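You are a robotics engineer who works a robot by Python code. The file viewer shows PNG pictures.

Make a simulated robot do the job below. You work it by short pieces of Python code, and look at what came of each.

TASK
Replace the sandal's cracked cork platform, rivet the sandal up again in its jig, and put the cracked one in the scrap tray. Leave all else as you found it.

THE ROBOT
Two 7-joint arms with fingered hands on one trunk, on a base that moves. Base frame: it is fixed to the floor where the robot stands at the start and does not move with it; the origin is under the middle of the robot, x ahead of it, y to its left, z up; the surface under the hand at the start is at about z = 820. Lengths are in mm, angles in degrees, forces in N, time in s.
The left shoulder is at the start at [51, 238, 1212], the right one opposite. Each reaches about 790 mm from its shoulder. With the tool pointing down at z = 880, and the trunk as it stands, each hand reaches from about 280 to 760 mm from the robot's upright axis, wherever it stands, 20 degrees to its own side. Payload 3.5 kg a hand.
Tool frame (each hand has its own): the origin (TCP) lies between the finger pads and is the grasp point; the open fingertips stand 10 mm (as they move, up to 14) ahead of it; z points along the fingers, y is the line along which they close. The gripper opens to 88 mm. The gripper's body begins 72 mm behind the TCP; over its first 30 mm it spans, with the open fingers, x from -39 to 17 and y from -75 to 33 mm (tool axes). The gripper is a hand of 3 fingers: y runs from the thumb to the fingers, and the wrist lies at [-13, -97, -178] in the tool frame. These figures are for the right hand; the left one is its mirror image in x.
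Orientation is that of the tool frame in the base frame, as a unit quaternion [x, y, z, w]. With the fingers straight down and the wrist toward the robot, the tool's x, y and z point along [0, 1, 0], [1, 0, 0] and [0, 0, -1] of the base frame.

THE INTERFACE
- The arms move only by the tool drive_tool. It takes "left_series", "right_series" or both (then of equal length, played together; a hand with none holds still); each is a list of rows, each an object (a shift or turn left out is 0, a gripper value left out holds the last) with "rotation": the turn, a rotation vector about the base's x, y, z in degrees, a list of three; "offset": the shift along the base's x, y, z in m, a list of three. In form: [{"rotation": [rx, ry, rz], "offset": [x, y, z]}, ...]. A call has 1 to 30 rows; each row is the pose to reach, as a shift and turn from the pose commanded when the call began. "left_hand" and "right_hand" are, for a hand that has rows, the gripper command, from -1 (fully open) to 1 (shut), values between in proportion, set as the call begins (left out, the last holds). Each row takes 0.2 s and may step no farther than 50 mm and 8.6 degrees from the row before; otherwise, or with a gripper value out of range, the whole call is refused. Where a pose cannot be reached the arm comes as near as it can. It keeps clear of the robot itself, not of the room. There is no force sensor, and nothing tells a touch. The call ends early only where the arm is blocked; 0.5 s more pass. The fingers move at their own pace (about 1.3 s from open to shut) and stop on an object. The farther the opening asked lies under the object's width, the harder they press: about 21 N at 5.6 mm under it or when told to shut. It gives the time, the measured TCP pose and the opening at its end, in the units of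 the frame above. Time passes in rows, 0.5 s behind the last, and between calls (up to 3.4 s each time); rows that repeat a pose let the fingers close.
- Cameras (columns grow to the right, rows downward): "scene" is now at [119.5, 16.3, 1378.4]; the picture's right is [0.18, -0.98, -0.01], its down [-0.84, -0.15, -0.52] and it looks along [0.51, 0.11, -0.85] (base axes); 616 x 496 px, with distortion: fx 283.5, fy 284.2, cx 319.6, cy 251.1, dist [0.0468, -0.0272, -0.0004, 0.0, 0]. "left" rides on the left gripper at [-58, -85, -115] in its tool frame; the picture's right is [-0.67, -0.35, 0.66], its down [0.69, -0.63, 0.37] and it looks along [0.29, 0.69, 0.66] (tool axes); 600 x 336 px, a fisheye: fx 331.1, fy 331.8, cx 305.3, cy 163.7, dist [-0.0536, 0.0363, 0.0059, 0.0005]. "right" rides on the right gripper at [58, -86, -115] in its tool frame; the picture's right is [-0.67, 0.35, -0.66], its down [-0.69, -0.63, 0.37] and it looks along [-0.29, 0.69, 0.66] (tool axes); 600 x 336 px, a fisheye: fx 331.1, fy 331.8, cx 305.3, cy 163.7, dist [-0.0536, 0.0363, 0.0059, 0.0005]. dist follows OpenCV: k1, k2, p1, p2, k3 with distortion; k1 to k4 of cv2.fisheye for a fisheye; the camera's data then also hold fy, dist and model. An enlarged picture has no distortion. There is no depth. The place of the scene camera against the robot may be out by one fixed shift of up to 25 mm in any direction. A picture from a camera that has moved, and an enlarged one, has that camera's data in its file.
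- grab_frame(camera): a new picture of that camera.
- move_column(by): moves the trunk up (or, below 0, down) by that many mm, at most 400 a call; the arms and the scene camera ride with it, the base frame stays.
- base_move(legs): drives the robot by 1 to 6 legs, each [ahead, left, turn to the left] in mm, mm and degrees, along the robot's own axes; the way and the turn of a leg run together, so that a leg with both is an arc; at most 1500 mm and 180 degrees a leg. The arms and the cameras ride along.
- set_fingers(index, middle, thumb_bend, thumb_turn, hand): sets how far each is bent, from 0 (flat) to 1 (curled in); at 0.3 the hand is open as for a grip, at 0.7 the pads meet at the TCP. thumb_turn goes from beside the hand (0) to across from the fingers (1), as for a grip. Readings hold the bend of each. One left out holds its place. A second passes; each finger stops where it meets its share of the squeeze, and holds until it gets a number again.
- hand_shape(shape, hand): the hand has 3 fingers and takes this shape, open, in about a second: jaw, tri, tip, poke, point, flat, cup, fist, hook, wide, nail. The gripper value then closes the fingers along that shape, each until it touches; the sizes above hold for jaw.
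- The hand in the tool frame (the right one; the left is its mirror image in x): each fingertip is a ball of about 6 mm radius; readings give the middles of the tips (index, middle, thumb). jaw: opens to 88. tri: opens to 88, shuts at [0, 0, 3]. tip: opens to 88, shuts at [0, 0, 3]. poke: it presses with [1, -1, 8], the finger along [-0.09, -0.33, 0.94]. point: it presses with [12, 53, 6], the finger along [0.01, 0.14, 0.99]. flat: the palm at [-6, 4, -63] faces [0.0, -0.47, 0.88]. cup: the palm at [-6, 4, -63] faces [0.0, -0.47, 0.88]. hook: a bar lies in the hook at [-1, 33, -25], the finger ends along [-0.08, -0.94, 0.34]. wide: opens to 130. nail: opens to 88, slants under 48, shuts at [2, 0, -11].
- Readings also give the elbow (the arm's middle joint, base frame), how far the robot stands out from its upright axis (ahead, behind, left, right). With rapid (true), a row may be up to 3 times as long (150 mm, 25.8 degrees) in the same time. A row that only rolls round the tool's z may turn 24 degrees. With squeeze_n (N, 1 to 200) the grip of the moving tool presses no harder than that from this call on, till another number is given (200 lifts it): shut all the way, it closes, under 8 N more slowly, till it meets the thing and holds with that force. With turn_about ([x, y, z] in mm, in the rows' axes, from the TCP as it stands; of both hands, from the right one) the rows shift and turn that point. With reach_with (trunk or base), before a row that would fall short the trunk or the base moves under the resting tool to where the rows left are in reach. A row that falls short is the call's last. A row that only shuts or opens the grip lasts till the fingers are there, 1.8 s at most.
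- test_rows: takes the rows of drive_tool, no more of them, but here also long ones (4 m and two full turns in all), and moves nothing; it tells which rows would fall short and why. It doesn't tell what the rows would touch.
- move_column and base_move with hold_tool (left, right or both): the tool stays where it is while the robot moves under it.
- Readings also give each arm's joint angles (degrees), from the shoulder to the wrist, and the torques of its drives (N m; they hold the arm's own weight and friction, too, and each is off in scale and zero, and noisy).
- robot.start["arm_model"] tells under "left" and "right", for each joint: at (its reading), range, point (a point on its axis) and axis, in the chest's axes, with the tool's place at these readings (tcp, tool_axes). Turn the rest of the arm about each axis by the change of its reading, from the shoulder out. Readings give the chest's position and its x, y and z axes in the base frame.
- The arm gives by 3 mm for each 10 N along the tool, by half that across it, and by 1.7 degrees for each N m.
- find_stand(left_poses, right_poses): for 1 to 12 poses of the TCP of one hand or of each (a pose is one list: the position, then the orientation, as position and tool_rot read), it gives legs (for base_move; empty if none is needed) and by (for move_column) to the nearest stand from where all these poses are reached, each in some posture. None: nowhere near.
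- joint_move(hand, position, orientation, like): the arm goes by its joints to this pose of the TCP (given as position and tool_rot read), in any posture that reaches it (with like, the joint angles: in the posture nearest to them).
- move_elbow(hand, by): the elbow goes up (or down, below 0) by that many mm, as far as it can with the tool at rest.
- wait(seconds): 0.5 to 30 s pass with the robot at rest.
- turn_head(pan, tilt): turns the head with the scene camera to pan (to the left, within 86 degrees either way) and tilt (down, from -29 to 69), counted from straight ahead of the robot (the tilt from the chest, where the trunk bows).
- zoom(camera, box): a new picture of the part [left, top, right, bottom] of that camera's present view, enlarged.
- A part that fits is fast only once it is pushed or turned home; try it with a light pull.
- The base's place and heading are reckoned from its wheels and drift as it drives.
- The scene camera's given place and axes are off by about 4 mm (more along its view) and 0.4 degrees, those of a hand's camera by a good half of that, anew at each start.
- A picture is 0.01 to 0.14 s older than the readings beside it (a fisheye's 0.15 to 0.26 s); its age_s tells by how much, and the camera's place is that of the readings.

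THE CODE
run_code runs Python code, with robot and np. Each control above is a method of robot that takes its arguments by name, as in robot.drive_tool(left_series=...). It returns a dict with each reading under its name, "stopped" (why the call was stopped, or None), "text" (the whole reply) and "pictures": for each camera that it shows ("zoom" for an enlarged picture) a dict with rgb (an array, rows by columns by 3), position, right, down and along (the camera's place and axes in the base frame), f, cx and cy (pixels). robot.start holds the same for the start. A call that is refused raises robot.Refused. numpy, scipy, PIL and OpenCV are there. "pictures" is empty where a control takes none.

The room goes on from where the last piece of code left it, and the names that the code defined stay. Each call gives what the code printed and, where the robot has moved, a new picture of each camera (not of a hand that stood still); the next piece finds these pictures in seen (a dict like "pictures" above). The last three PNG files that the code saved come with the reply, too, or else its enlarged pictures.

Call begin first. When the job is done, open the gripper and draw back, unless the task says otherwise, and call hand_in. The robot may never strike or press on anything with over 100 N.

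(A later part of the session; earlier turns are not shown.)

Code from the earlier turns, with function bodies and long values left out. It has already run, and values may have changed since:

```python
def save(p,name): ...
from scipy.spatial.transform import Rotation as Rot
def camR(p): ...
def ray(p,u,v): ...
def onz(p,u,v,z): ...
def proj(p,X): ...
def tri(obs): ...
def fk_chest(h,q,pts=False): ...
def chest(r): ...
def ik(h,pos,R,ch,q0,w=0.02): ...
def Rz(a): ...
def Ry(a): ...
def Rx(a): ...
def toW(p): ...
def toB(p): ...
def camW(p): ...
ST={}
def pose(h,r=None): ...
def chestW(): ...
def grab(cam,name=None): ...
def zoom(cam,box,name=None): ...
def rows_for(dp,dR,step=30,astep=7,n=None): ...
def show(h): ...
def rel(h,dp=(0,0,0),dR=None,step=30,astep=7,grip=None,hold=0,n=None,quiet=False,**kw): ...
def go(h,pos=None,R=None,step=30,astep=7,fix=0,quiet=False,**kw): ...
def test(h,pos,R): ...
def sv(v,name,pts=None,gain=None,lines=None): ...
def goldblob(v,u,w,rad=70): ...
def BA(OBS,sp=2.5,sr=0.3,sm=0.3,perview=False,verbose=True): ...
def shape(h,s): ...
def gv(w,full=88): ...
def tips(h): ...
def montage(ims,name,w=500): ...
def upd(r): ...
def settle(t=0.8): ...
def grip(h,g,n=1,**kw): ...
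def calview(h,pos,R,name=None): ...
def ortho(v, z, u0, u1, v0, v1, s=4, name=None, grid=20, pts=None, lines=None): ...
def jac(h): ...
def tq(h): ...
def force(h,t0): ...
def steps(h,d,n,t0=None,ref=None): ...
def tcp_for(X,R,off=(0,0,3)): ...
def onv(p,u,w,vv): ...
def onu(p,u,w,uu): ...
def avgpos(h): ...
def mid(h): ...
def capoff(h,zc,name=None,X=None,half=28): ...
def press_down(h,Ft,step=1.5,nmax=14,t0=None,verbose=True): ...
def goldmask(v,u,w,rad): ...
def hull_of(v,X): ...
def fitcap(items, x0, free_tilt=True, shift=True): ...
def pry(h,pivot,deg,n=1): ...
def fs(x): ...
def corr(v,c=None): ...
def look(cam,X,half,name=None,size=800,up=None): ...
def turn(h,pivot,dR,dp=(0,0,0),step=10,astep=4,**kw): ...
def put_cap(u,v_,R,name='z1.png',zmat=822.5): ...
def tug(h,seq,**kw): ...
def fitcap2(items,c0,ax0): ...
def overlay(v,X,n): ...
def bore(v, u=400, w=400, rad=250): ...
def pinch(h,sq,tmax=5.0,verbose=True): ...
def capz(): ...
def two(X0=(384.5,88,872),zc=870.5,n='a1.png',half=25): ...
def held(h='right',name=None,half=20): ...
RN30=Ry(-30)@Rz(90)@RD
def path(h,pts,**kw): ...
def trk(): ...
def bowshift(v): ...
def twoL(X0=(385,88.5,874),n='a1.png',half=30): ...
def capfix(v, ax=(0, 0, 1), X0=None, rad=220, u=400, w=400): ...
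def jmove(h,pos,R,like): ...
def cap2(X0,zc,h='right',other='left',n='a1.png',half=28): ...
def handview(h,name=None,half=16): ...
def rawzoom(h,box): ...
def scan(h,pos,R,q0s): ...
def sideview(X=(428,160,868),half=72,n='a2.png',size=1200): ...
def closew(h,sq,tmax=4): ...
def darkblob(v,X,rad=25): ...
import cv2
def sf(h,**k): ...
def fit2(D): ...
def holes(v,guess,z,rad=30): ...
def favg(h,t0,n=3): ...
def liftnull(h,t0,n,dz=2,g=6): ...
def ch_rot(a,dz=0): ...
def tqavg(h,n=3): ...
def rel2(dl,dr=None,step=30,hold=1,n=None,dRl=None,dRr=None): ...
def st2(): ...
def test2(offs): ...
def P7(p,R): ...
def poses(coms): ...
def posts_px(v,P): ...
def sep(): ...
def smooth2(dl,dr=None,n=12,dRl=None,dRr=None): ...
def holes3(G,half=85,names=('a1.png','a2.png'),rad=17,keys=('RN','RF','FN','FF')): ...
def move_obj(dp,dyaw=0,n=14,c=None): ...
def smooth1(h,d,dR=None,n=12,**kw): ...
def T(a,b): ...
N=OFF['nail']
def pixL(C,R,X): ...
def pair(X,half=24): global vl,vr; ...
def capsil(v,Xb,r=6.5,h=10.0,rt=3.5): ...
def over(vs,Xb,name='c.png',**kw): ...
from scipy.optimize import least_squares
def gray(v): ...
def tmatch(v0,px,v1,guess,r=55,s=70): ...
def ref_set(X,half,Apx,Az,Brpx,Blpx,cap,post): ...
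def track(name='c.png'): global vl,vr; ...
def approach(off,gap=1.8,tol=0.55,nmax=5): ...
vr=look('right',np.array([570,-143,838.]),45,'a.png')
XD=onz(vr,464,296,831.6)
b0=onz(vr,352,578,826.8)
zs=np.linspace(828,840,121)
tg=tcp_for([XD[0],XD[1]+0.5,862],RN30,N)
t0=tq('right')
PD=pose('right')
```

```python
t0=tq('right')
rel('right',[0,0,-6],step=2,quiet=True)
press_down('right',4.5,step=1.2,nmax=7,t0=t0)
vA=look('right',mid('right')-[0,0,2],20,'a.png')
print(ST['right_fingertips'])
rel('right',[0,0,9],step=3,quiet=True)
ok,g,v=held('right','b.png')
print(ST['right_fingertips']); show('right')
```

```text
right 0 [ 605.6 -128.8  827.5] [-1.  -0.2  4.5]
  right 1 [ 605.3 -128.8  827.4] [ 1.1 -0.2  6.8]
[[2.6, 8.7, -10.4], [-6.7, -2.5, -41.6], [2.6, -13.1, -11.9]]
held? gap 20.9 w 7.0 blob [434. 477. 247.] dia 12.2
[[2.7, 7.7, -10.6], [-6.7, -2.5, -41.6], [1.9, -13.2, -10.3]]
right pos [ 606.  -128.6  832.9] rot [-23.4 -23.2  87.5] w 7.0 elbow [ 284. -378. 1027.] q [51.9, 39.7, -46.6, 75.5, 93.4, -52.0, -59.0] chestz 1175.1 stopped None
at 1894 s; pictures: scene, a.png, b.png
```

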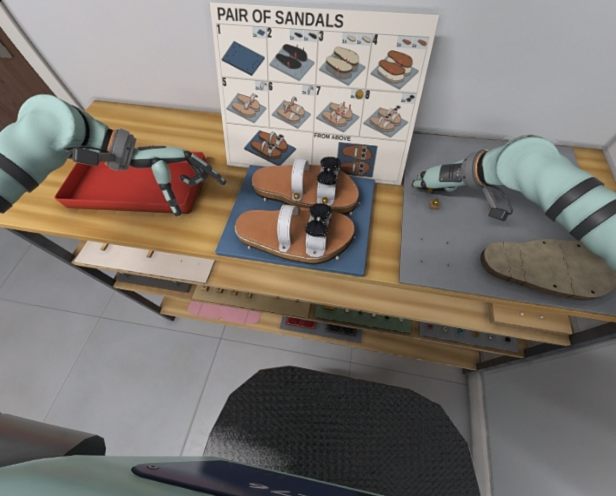

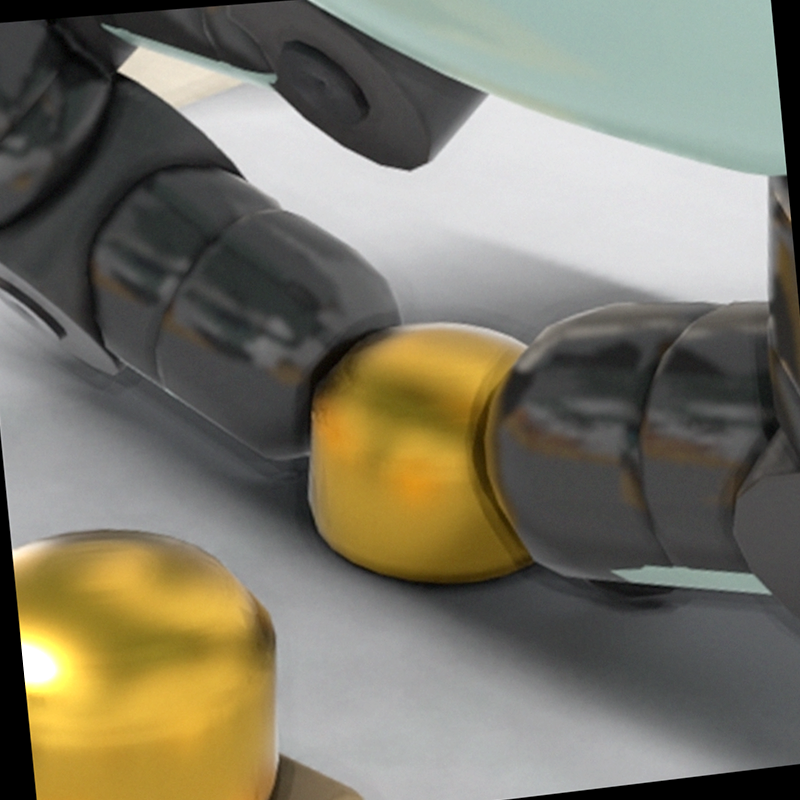

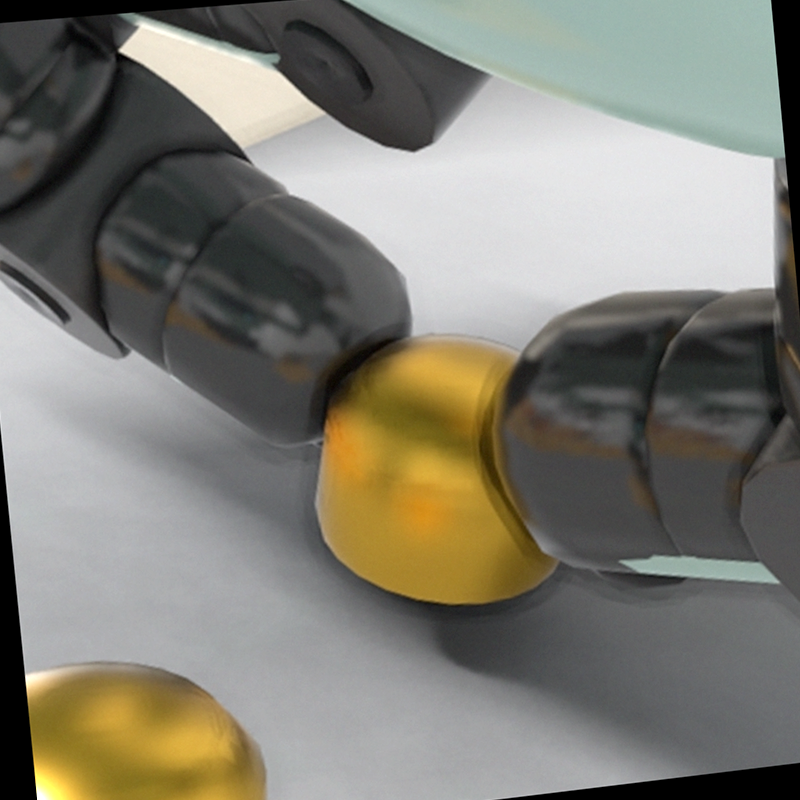

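```python
t0=tq('right')
rel('right',[0,0,-7.0],step=2,quiet=True); print(force('right',t0).round(1))
grip('right',gv(22),n=2,squeeze_n=5)
rel('right',[-2.8,-1,3],n=2,quiet=True)
t0=tq('right')
press_down('right',3.0,step=1.2,nmax=6,t0=t0)
pinch('right',5)
vA=look('right',mid('right')-[0,0,2],20,'a.png'); PD=pose('right'); print(PD[0])
rel('right',[0,0,9],step=3,grip=1,squeeze_n=1.0)
ok,g,v=held('right','b.png')
vl=look('left',mid('right')-[0,0,4],25,'c.png')
print(ST['right_fingertips'])
```

```text
[0.1 0.3 2.8]
grip 0.5 w 22.1 [0.71, 0.93, 0.5, 1.0] [[1.9, 17.2, -10.5], [-6.6, -2.7, -40.7], [0.9, -18.0, -11.8]] [ 605.2 -129.4  826.6]
  right 0 [ 603.9 -130.1  828.6] [-0.5 -0.5  0.6]
  right 1 [ 602.9 -130.8  828. ] [-0.1 -0.1  0.1]
  right 2 [ 602.5 -129.7  825.8] [ 0.2 -0.1  0.3]
  right 3 [ 602.4 -129.6  825.7] [-0.8 -1.6  2.3]
  right 4 [ 601.1 -129.6  826.2] [ 0.4 -1.6  5.6]
pinch [15.5, 9.2, 6.9, 6.9] [[3.3, 7.0, -11.1], [-6.9, -1.9, -48.3], [2.6, -14.1, -11.5]]
[ 600.43 -128.57  826.5 ]
right pos [ 602.  -129.3  831.4] rot [-23.4 -23.2  87.5] w 7.9 elbow [ 280. -379. 1025.] q [51.3, 40.1, -46.6, 76.4, 93.0, -51.9, -58.5] chestz 1175.1 stopped None
held? gap 20.7 w 7.9 blob [516. 396. 199.] dia 9.9
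[[3.1, 6.4, -10.3], [-7.2, -2.8, -41.6], [2.3, -14.2, -11.6]]
at 1916 s; pictures: scene, right, a.png, b.png, c.png
```

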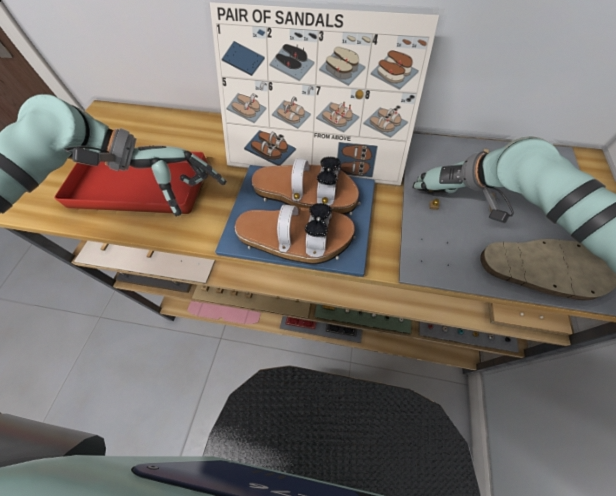

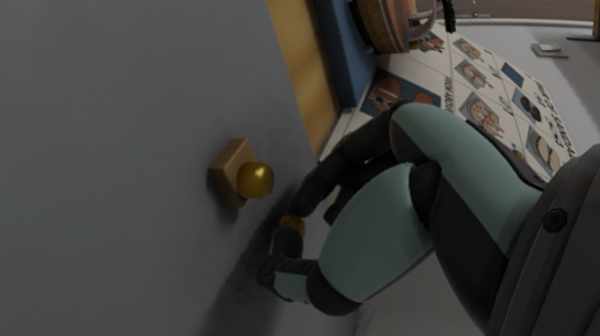

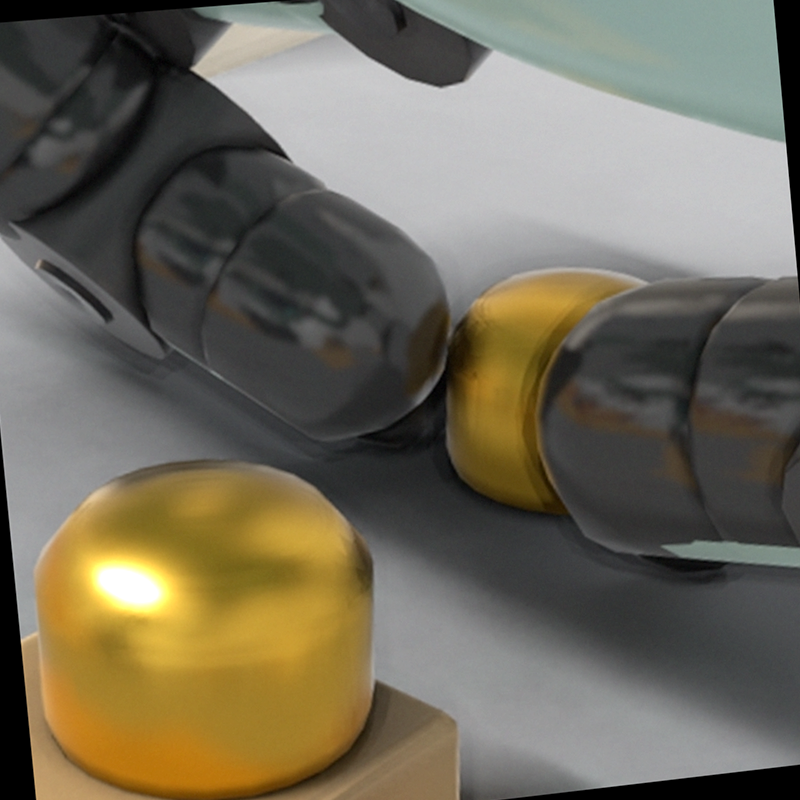

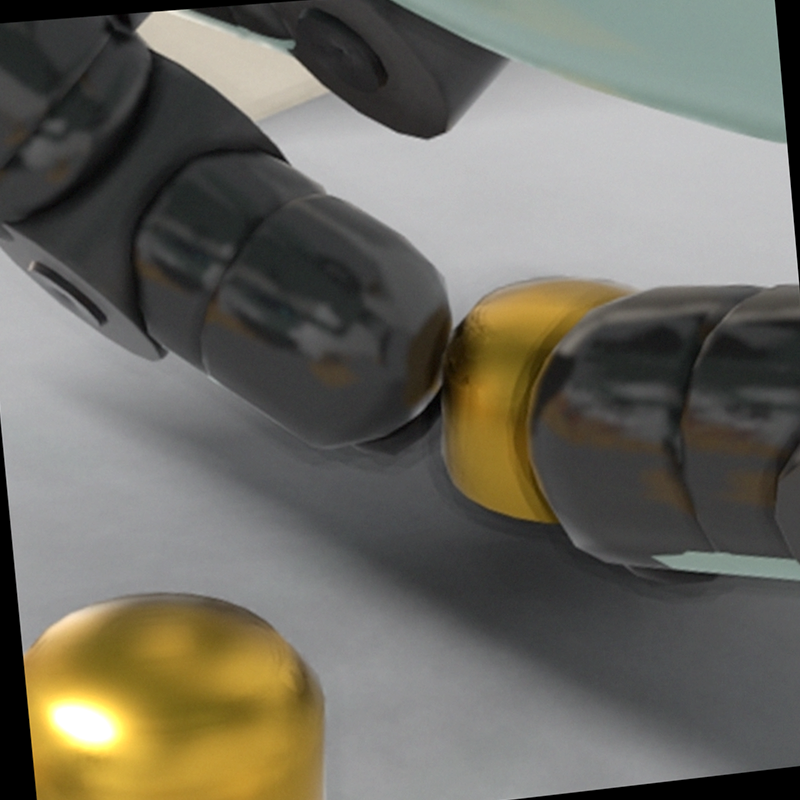

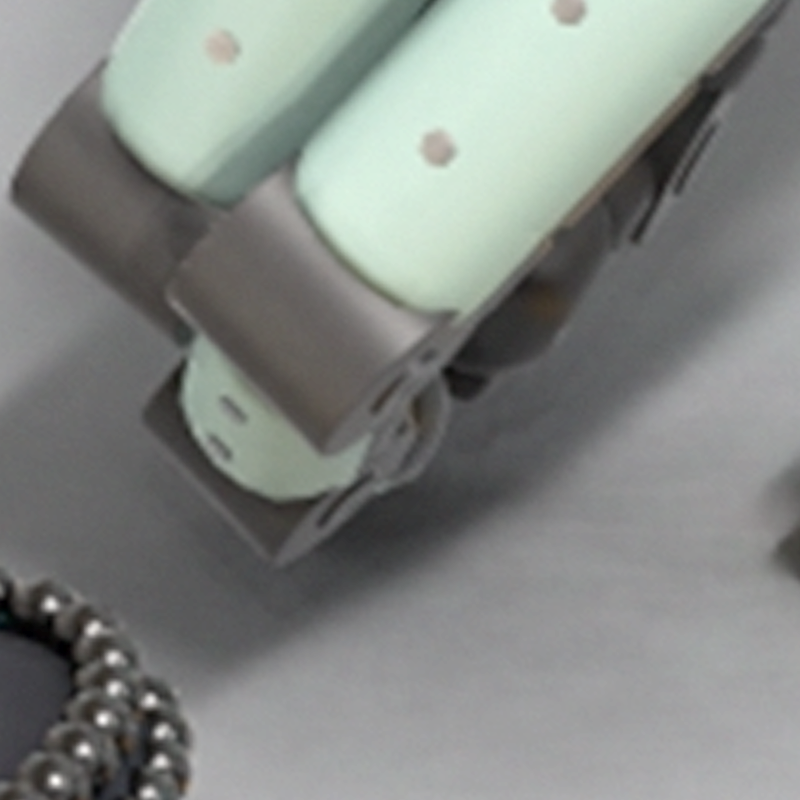

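```python
v1=v
rel('right',[0,-25,2],n=1,quiet=True); rel('right',[0,25,0],n=1,quiet=True)
rel('right',[0,-20,3],n=1,quiet=True); rel('right',[0,20,-3],n=1,quiet=True)
upd(robot.wait(seconds=4))
ok,g,v=held('right','b.png')
print(ST['right_fingertips'])
a,s=tmatch(v1,(490,390),v,(490,390),r=45,s=60); b,s2=tmatch(v1,(200,300),v,(200,300),r=60,s=60)
print((a-[490,390])-(b-[200,300]),s,s2)
```

```text
held? gap 20.1 w 6.1 blob [506. 430. 189.] dia 9.4
[[3.1, 6.4, -10.3], [-6.5, -3.1, -40.7], [1.7, -13.6, -11.3]]
[ 0 -1] 0.9968706369400024 0.9960232377052307
at 1927 s; pictures: scene, b.png
```

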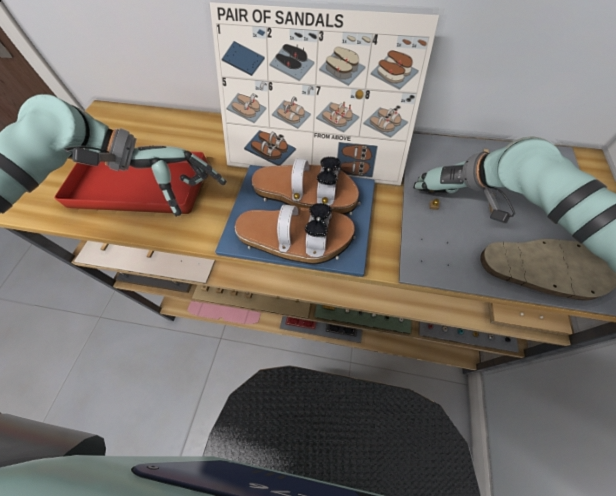

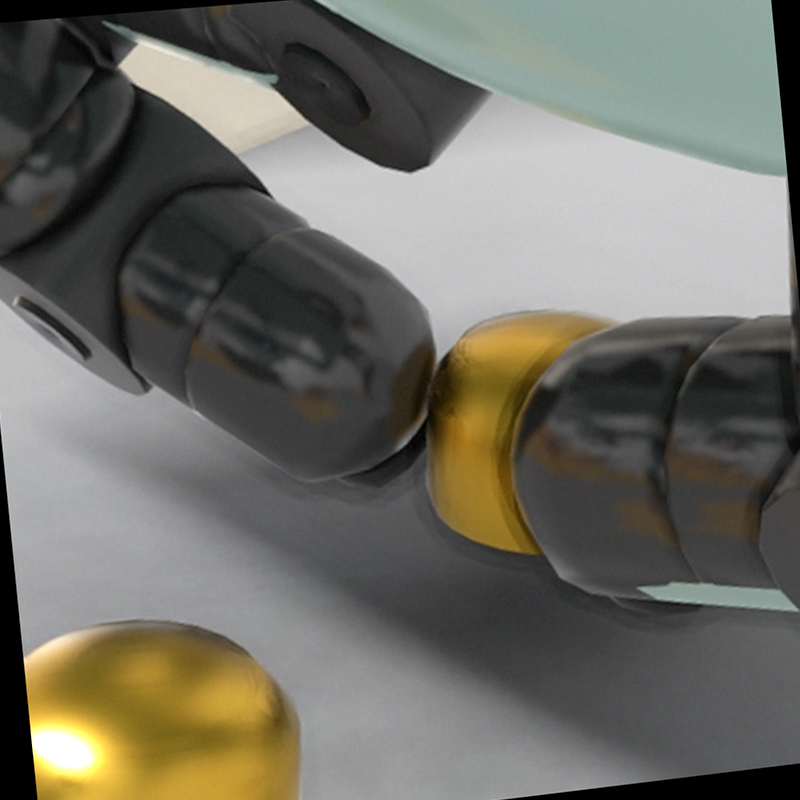

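```python
rel('left',[60,0,0],step=20)
FN=np.array([384.4,87.5,871.5])
smooth1('right',[-10,-5,100],n=10)
p,R=pose('right')
tg=FN+[3,2,-4.5]+[-4,0,50]
test('right',tg-[0,0,50],RN30)
smooth1('right',[(tg[0]-p[0])*0.75,(tg[1]-p[1])*0.45,0],n=14)
p,R=pose('right')
smooth1('right',[tg[0]-p[0],tg[1]-p[1],0],dR=RN30@R.T,n=12)
p,R=pose('right')
smooth1('right',tg-p,n=6)
pair(FN+[0,0,25],42)
```

```text
left pos [495.6 307.7 926. ] rot [-37.2  11.4 -33.5] w 76.4 elbow [ 195.  488. 1066.] q [36.4, 63.3, -25.0, 78.1, 139.8, -83.0, 4.0] chestz 1175.1 stopped None
right pos [ 592.3 -134.6  935.2] rot [-23.4 -23.2  87.5] w 6.1 elbow [ 284. -408. 1072.] q [57.5, 49.2, -45.0, 89.6, 97.1, -60.7, -43.6] chestz 1175.1 stopped None
every row is in reach
right fingertips at the last pose, as now bent (base frame): [[402.0, -1.0, 874.0], [393.0, -7.0, 906.0], [396.0, -20.0, 875.0]]
right pos [434.6 -33.2 934.6] rot [-23.4 -23.2  87.5] w 6.1 elbow [ 274. -401. 1042.] q [52.9, 46.6, -52.3, 124.9, 68.1, -70.4, 1.7] chestz 1175.1 stopped None
right pos [383.2  89.1 934.5] rot [-23.5 -23.6  88.1] w 6.1 elbow [ 311. -286. 1013.] q [59.1, 23.5, -61.1, 120.6, 57.7, -86.4, 21.0] chestz 1175.6 stopped None
right pos [385.4  88.4 917.8] rot [-23.5 -23.6  88.1] w 6.1 elbow [ 302. -289. 1007.] q [57.2, 23.3, -62.3, 119.2, 54.8, -83.7, 19.2] chestz 1175.6 stopped None
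at 1947 s; pictures: scene, right, left, a.png, b.png
```

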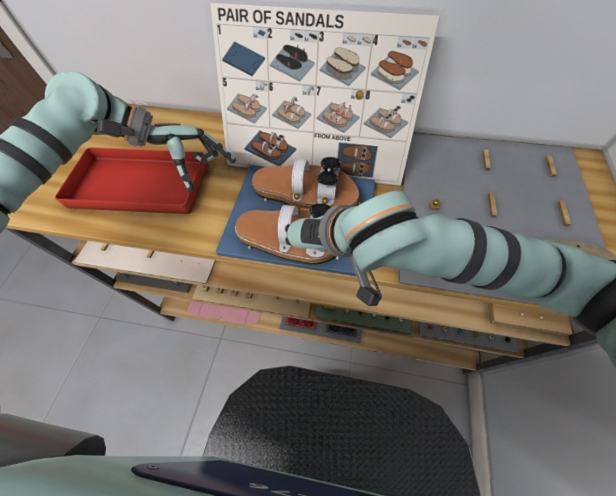

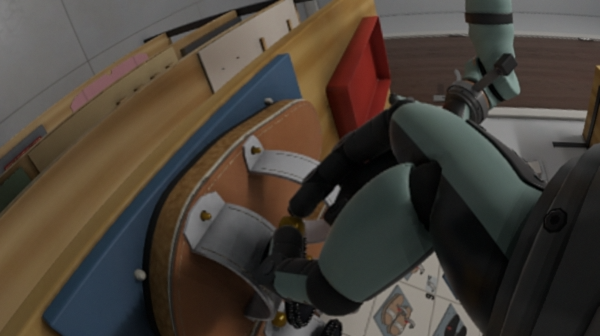

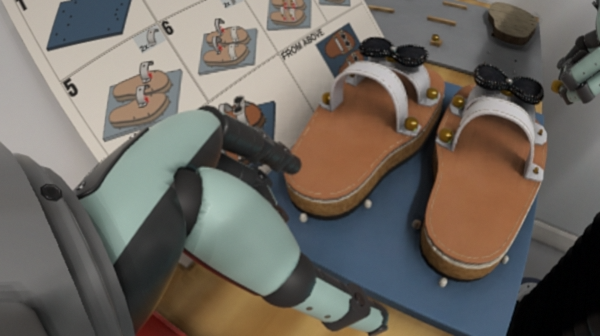

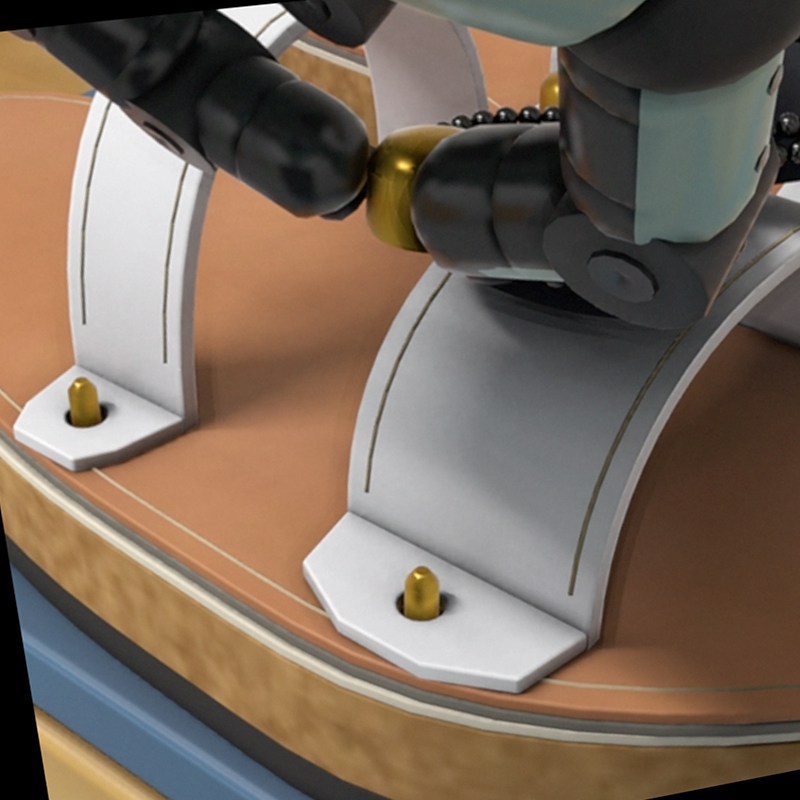

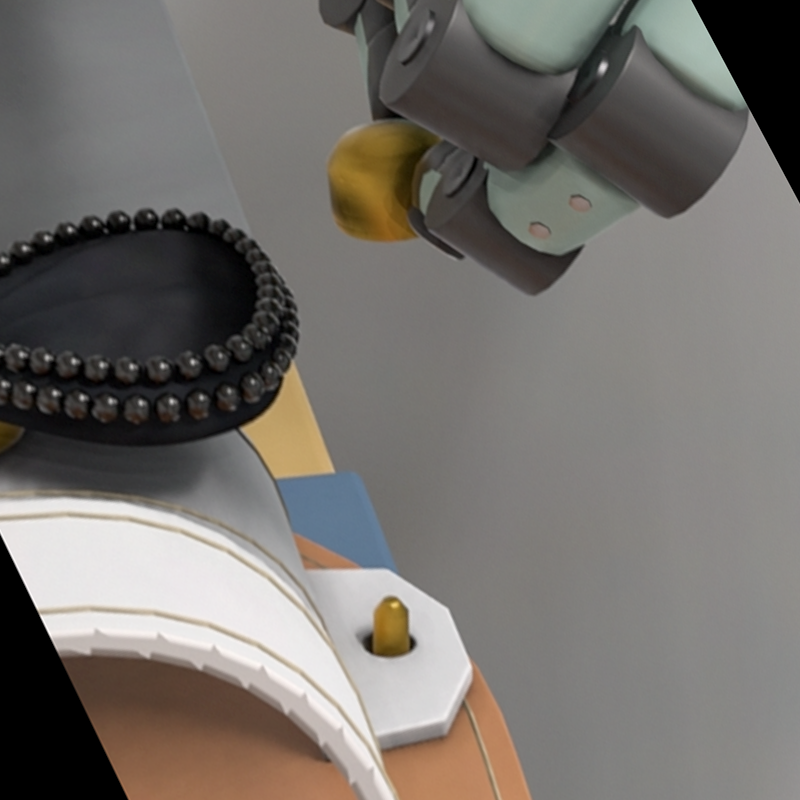

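```python
Xp,e=T((422,570),(391,601)); print('post',Xp,e)
Xc,e=T((434,187),(392,180)); print('cap',Xc,e)
d=Xp+[-0.5,0,4.6+9.5]-Xc; print(d)
smooth1('right',d,n=8)
X0=Xp+[0,0,7]
pair(X0)
```

```text
post [385.93  86.36 871.84] [0.87 0.87]
cap [385.31  84.81 921.11] [0.83 0.83]
[  0.12   1.55 -35.17]
right pos [383.9  91.1 882.5] rot [-23.4 -23.7  88.1] w 6.1 elbow [ 292. -291.  989.] q [53.6, 22.8, -65.0, 116.1, 48.8, -78.4, 16.1] chestz 1175.6 stopped None
at 1955 s; pictures: scene, right, a.png, b.png
```

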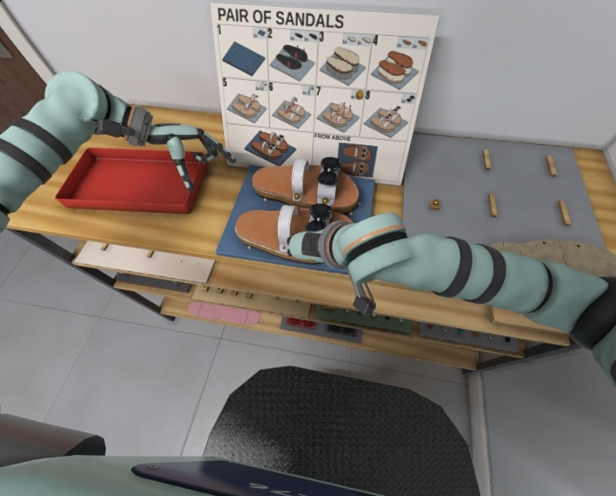

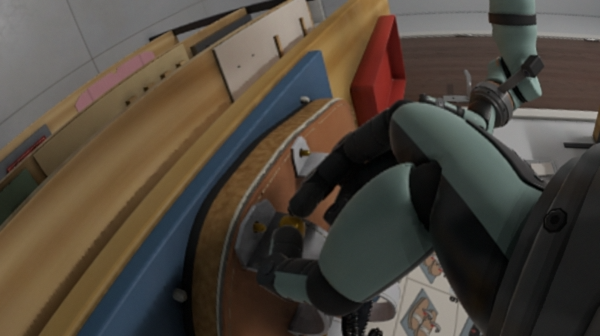

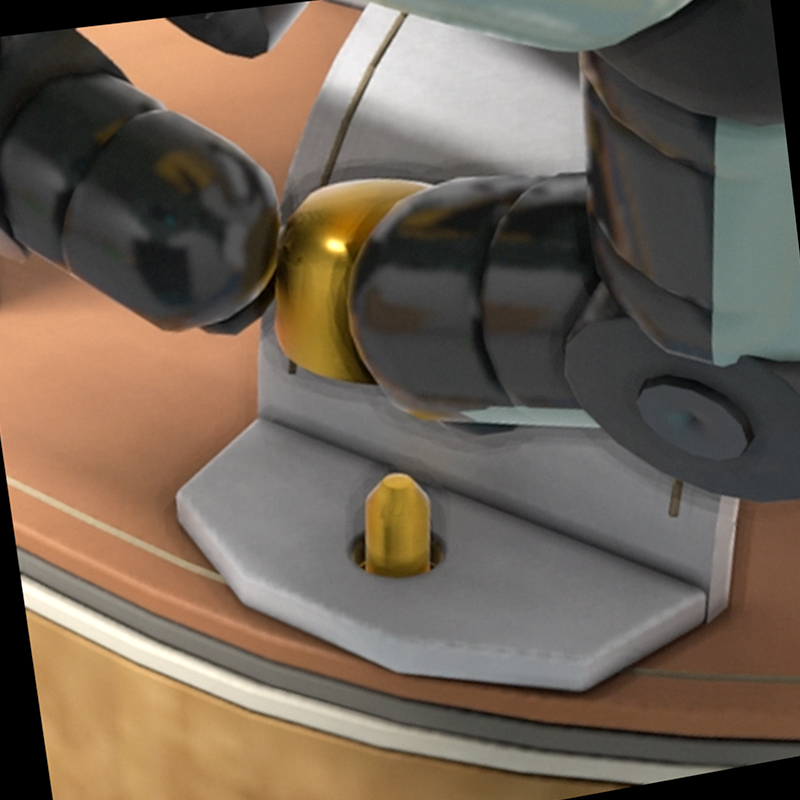

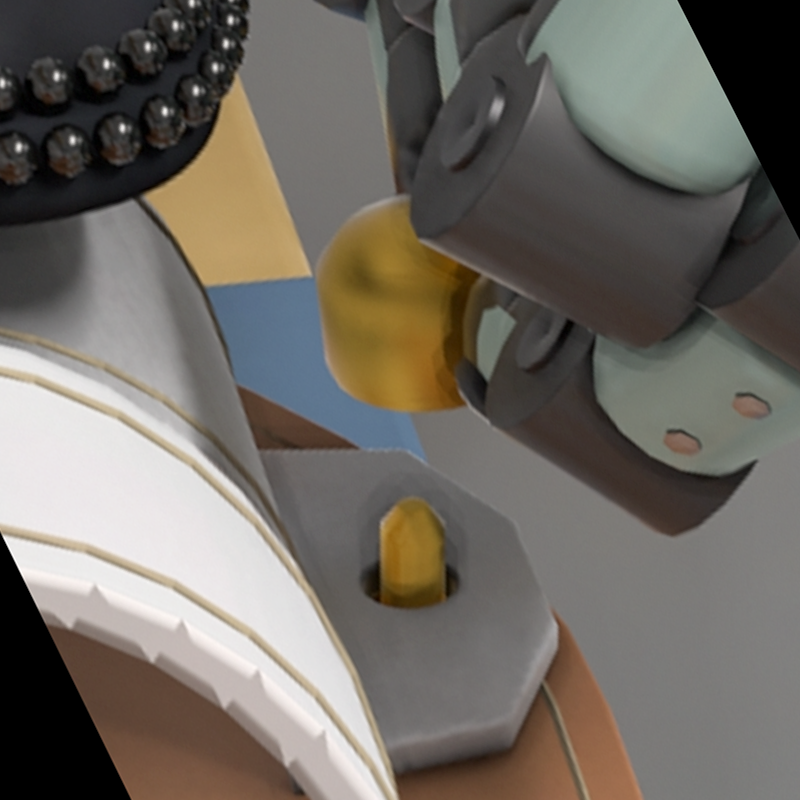

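```python
def capsil2(v,Xb,tu,tv,r=6.5,h=9.4,hs=6.0,rtop=3.0):
    a=np.linspace(0,2*np.pi,60,endpoint=False)
    prof=[(r-0.5,0),(r,0.6),(r,hs)]+[(rtop+(r-rtop)*np.cos(t),hs+(h-hs)*np.sin(t)) for t in np.linspace(0.25,np.pi/2,6)]
    P=np.array([[rr*np.cos(t),rr*np.sin(t),z] for rr,z in prof for t in a])
    Rm=Rot.from_rotvec(np.radians([tu,tv,0])).as_matrix()
    uv=np.asarray(proj(v,P@Rm.T+Xb),np.float32)
    return cv2.convexHull(uv)
def capfit(ptsr,ptsl,X0,name='c.png',fix=False):
    def res(x):
        out=[]
        for v,pp in ((vr,ptsr),(vl,ptsl)):
            H=capsil2(v,x[:3],x[3],x[4],r=x[5],h=x[6],hs=x[7])
            out+=[cv2.pointPolygonTest(H,(float(a),float(b)),True) for a,b in pp]
        return np.r_[out,x[3]*0.15,x[4]*0.15,(x[5]-6.5)*30,(x[6]-9.4)*4,(x[7]-6)*4]
    s=least_squares(res,np.r_[X0,0,0,6.5,9.4,6.0],diff_step=None,x_scale=[1,1,1,5,5,.3,1,1],jac=lambda x:np.array([(res(x+e*0.05)-res(x-e*0.05))/0.1 for e in np.eye(8)]).T)
    x=s.x; ims=[]
    for v,pp in ((vr,ptsr),(vl,ptsl)):
        sv(v,'t.jpg'); im=cv2.imread('t.jpg')
        cv2.polylines(im,[np.round(capsil2(v,x[:3],x[3],x[4],r=x[5],h=x[6],hs=x[7])).astype(np.int32)],True,(0,255,0),1)
        for q in pp: cv2.circle(im,(int(q[0]),int(q[1])),2,(255,0,255),-1)
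        ims.append(im)
    cv2.imwrite(name,np.hstack(ims)); print('bottom centre',x[:3].round(2),'tilt about u,v',x[3:5].round(1),'shape',x[5:].round(2),'rms',np.sqrt(np.mean(s.fun**2)).round(2))
    return x
Xp,e=T((396,480),(413,504)); print('post',Xp,e)
pr=[(278,270),(276,300),(276,330),(285,352),(300,367),(325,378),(350,382),(372,383),(300,208),(325,188),(360,181),(400,180)]
pl=[(317,280),(321,320),(326,360),(340,389),(360,402),(390,410),(420,412),(450,409),(330,240),(355,214),(385,199)]
x=capfit(pr,pl,Xp+[0,0,9.5]); print('offset',(x[:3]-Xp).round(2))
```

```text
post [385.82  87.2  872.49] [0.64 0.64]
bottom centre [384.64  87.29 882.31] tilt about u,v [-4.8  8.4] shape [5.99 9.47 4.23] rms 4.23
offset [-1.18  0.09  9.82]
at 1955 s; pictures: c.png
```

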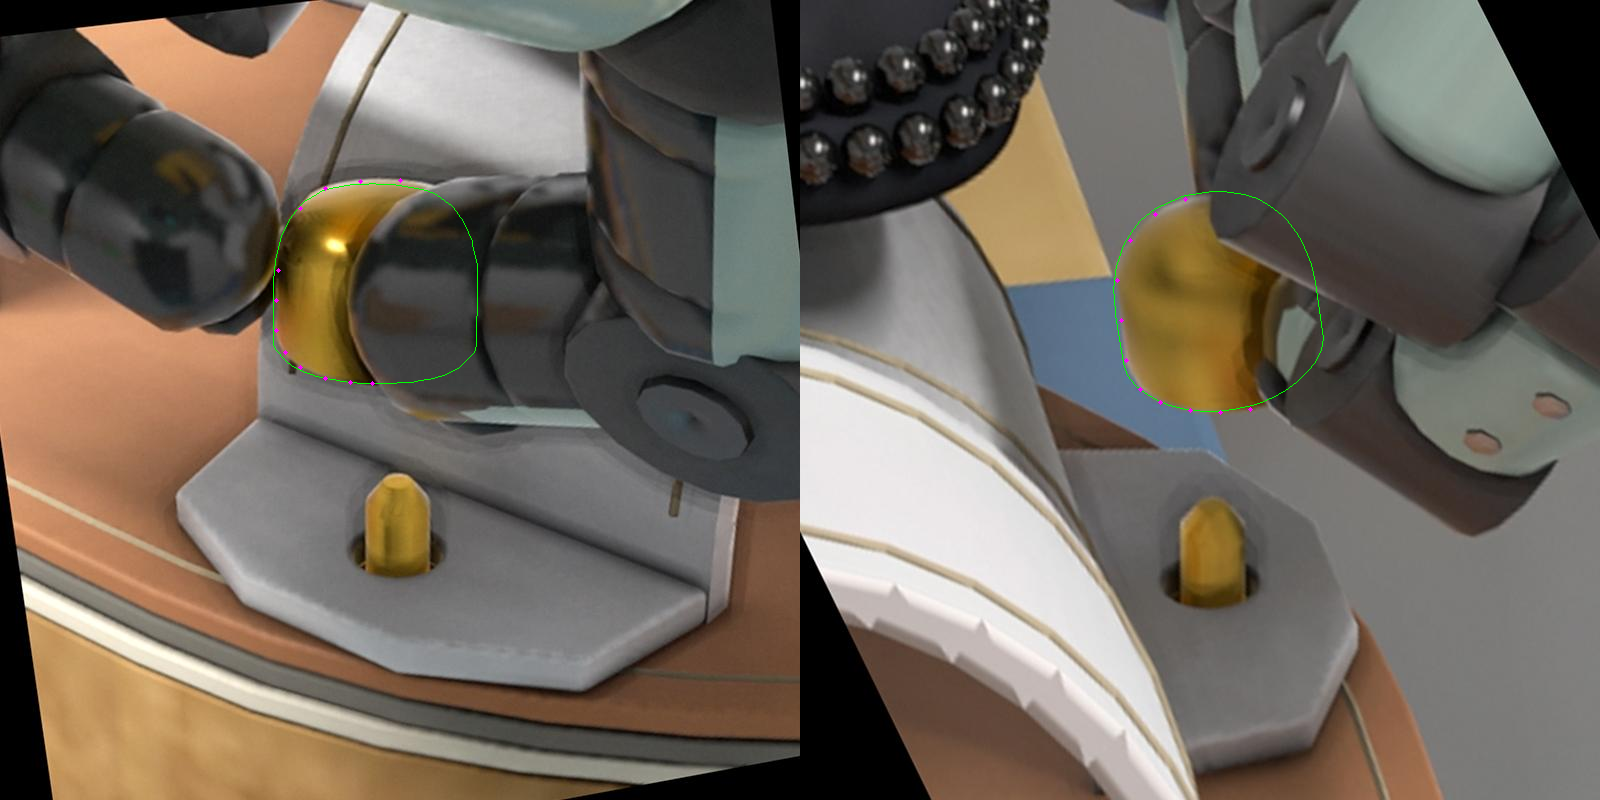

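```python
def register(pr_,pl_):
    X,e=tri([(vr,*pr_),(vl,*pl_)])
    for v,q in ((vr,pr_),(vl,pl_)):
        o,d=ray(v,*q); d=d/np.linalg.norm(d); c=o+d*((X-o)@d)
        v['position']=np.array(v['position'])+(X-c)
    print('registered',X.round(2),np.round(proj(vr,X)[0],1),np.round(proj(vl,X)[0],1)); return X
Xp=register((396,480),(413,504))
x=capfit(pr,pl,Xp+[0,0,9.5]); print('offset',(x[:3]-Xp).round(2))
```

```text
registered [385.82  87.2  872.49] [396. 480.] [413. 504.]
bottom centre [384.41  86.98 882.4 ] tilt about u,v [-1.5  7.1] shape [6.47 9.25 5.56] rms 1.01
offset [-1.4  -0.22  9.91]
at 1955 s; pictures: c.png
```

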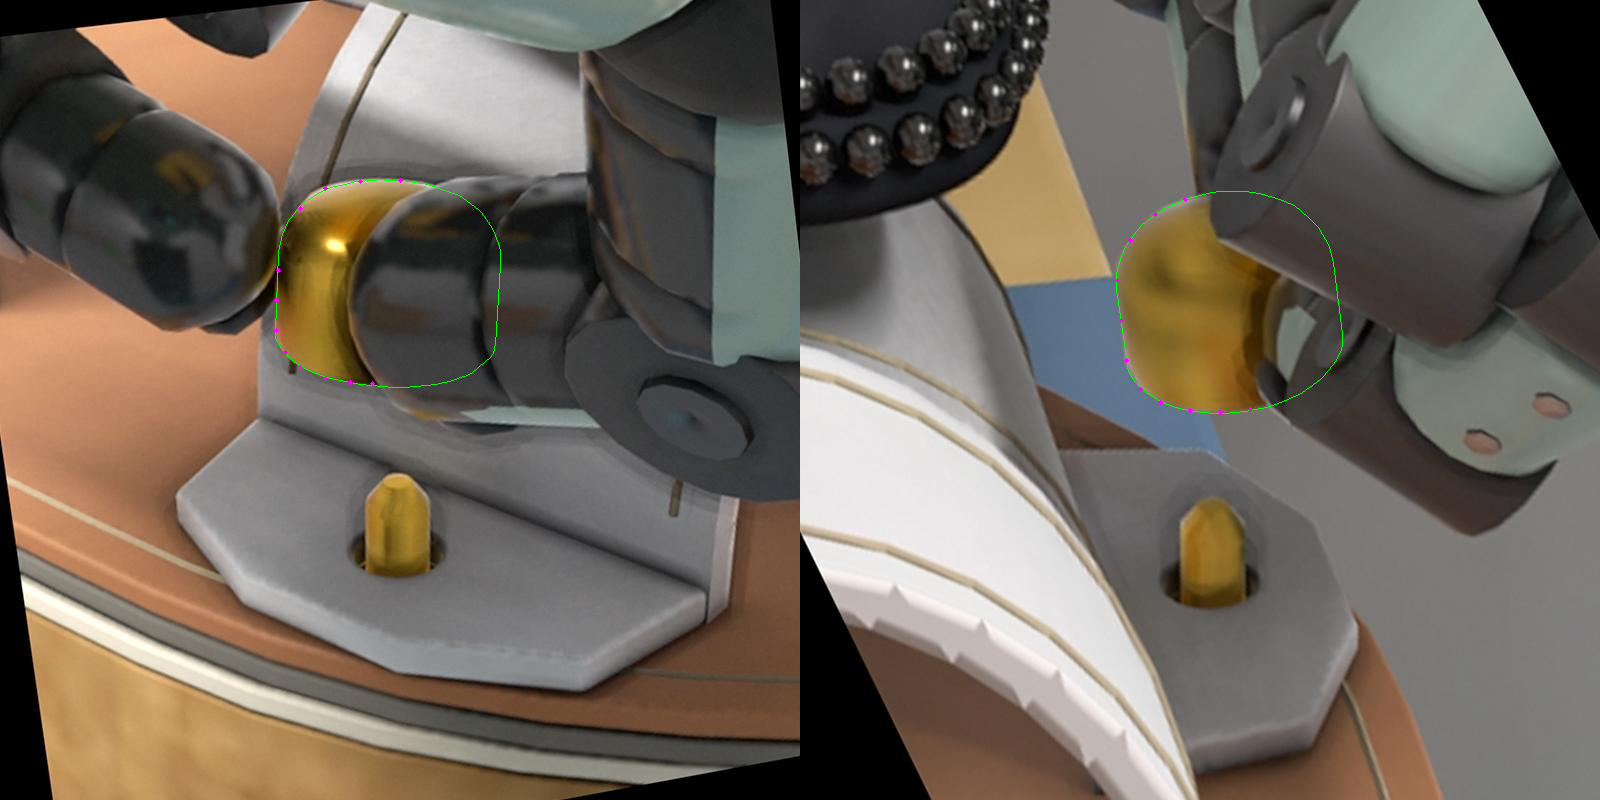

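```python
p,R=pose('right'); c=x[:3]; dR=Ry(-6)
dp=(c+dR@(p-c))-p+np.array([1.2,0.2,-2.0]); print(dp)
smooth1('right',dp,dR=dR,n=5)
pair(X0)
```

```text
[ 1.2   0.2  -2.04]
right pos [385.6  89.8 880.6] rot [-27.7 -28.3  87.1] w 6.1 elbow [ 283. -293.  984.] q [51.6, 22.6, -66.7, 117.4, 40.7, -77.9, 15.7] chestz 1175.6 stopped None
at 1962 s; pictures: scene, right, a.png, b.png
```

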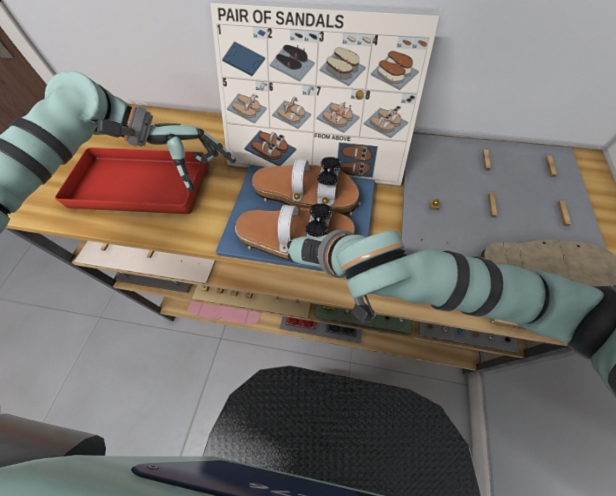

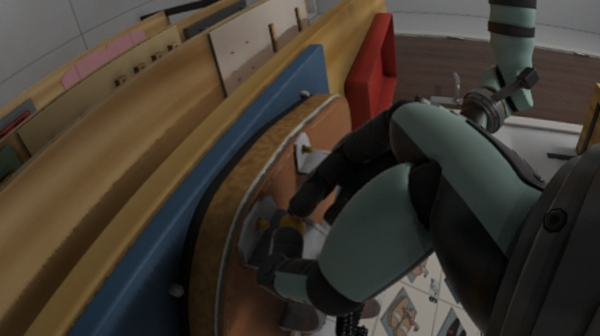

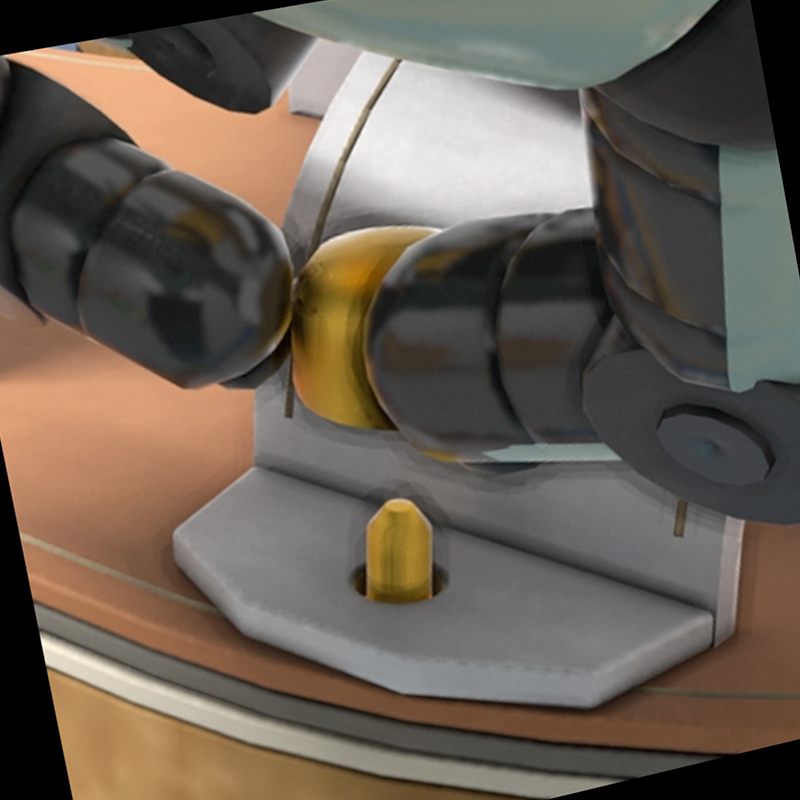

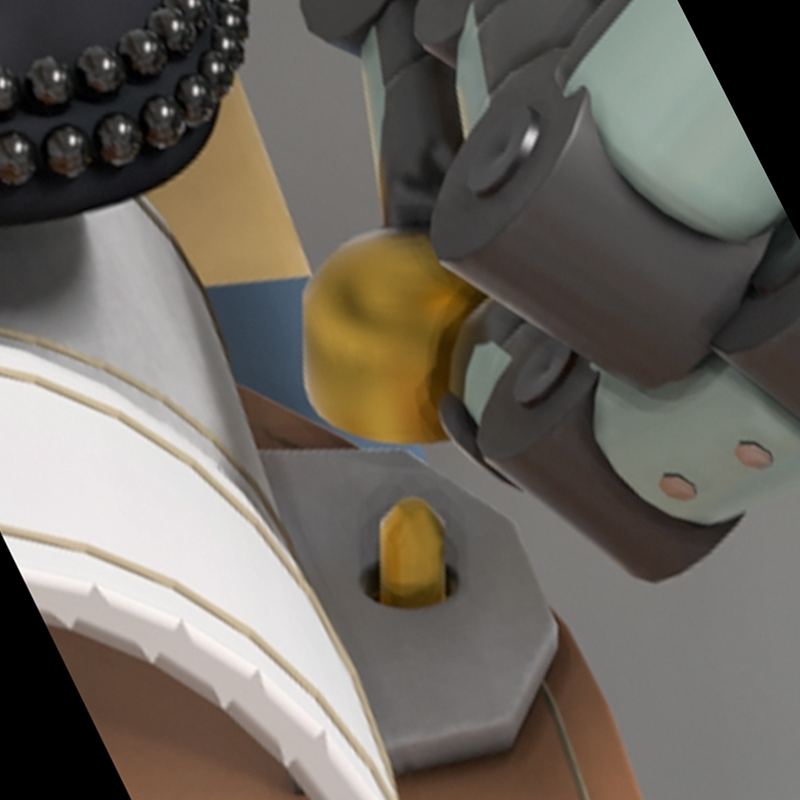

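```python
Xp=register((399,505),(413,504))
pr=[(292,320),(292,350),(293,380),(302,402),(320,416),(345,425),(370,429),(392,430),(312,257),(338,236),(370,227),(410,227)]
pl=[(303,310),(303,345),(304,385),(318,415),(340,432),(370,441),(405,444),(440,441),(318,272),(345,246),(380,230)]
x=capfit(pr,pl,Xp+[0,0,8],name='a.png'); print('offset',(x[:3]-Xp).round(2))
Xc=x[:3]+[0,0,4.6]
ref_set(X0,24,(585,690),866.5,(520,340),(700,470),Xc,Xp)
off=Xc-Xp
off,nxt=approach(off)
```

```text
registered [385.4   86.36 871.77] [399. 505.] [413. 504.]
bottom centre [385.34  86.17 879.36] tilt about u,v [0.  1.6] shape [6.49 9.28 5.45] rms 1.0
offset [-0.06 -0.19  7.59]
right pos [387.2  91.  875.4] rot [-27.7 -28.3  87.1] w 6.1 elbow [ 281. -291.  979.] q [51.2, 22.5, -67.1, 116.8, 39.8, -77.0, 15.4] chestz 1175.6 stopped None
track: cap centre - tip [0.26 0.61 7.01] bottom gap 2.41 res px [ 0.8 -0.7 -0.8 -0.8] scores [1.   1.   0.98] reading d [ 1.5  0.8 -5.3] vis d [ 0.32  0.8  -5.18]
right pos [385.2  91.3 875. ] rot [-27.7 -28.3  87.1] w 6.1 elbow [ 282. -289.  978.] q [51.1, 22.4, -67.2, 116.8, 39.6, -77.1, 15.5] chestz 1175.6 stopped None
track: cap centre - tip [-0.77  1.06  6.52] bottom gap 1.92 res px [ 1.6 -1.3 -1.6 -1.5] scores [0.99 1.   0.98] reading d [-0.6  1.3 -5.7] vis d [-0.7   1.25 -5.67]
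right pos [385.3  90.3 874.2] rot [-27.7 -28.3  87.1] w 6.1 elbow [ 281. -292.  978.] q [50.9, 22.7, -67.2, 116.9, 39.5, -76.8, 15.3] chestz 1175.6 stopped None
track: cap centre - tip [-0.14  0.5   6.05] bottom gap 1.45 res px [ 2.6 -2.1 -2.6 -2.4] scores [0.99 1.   0.97] reading d [-0.2  0.9 -6.7] vis d [-0.08  0.69 -6.14]
errs [[-0.06 -0.19]
 [ 0.19  0.42]
 [-0.7   1.18]
 [-0.33  0.97]] next [ 0.04 -0.13]
at 1979 s; pictures: scene, right, a.png, c.png
```

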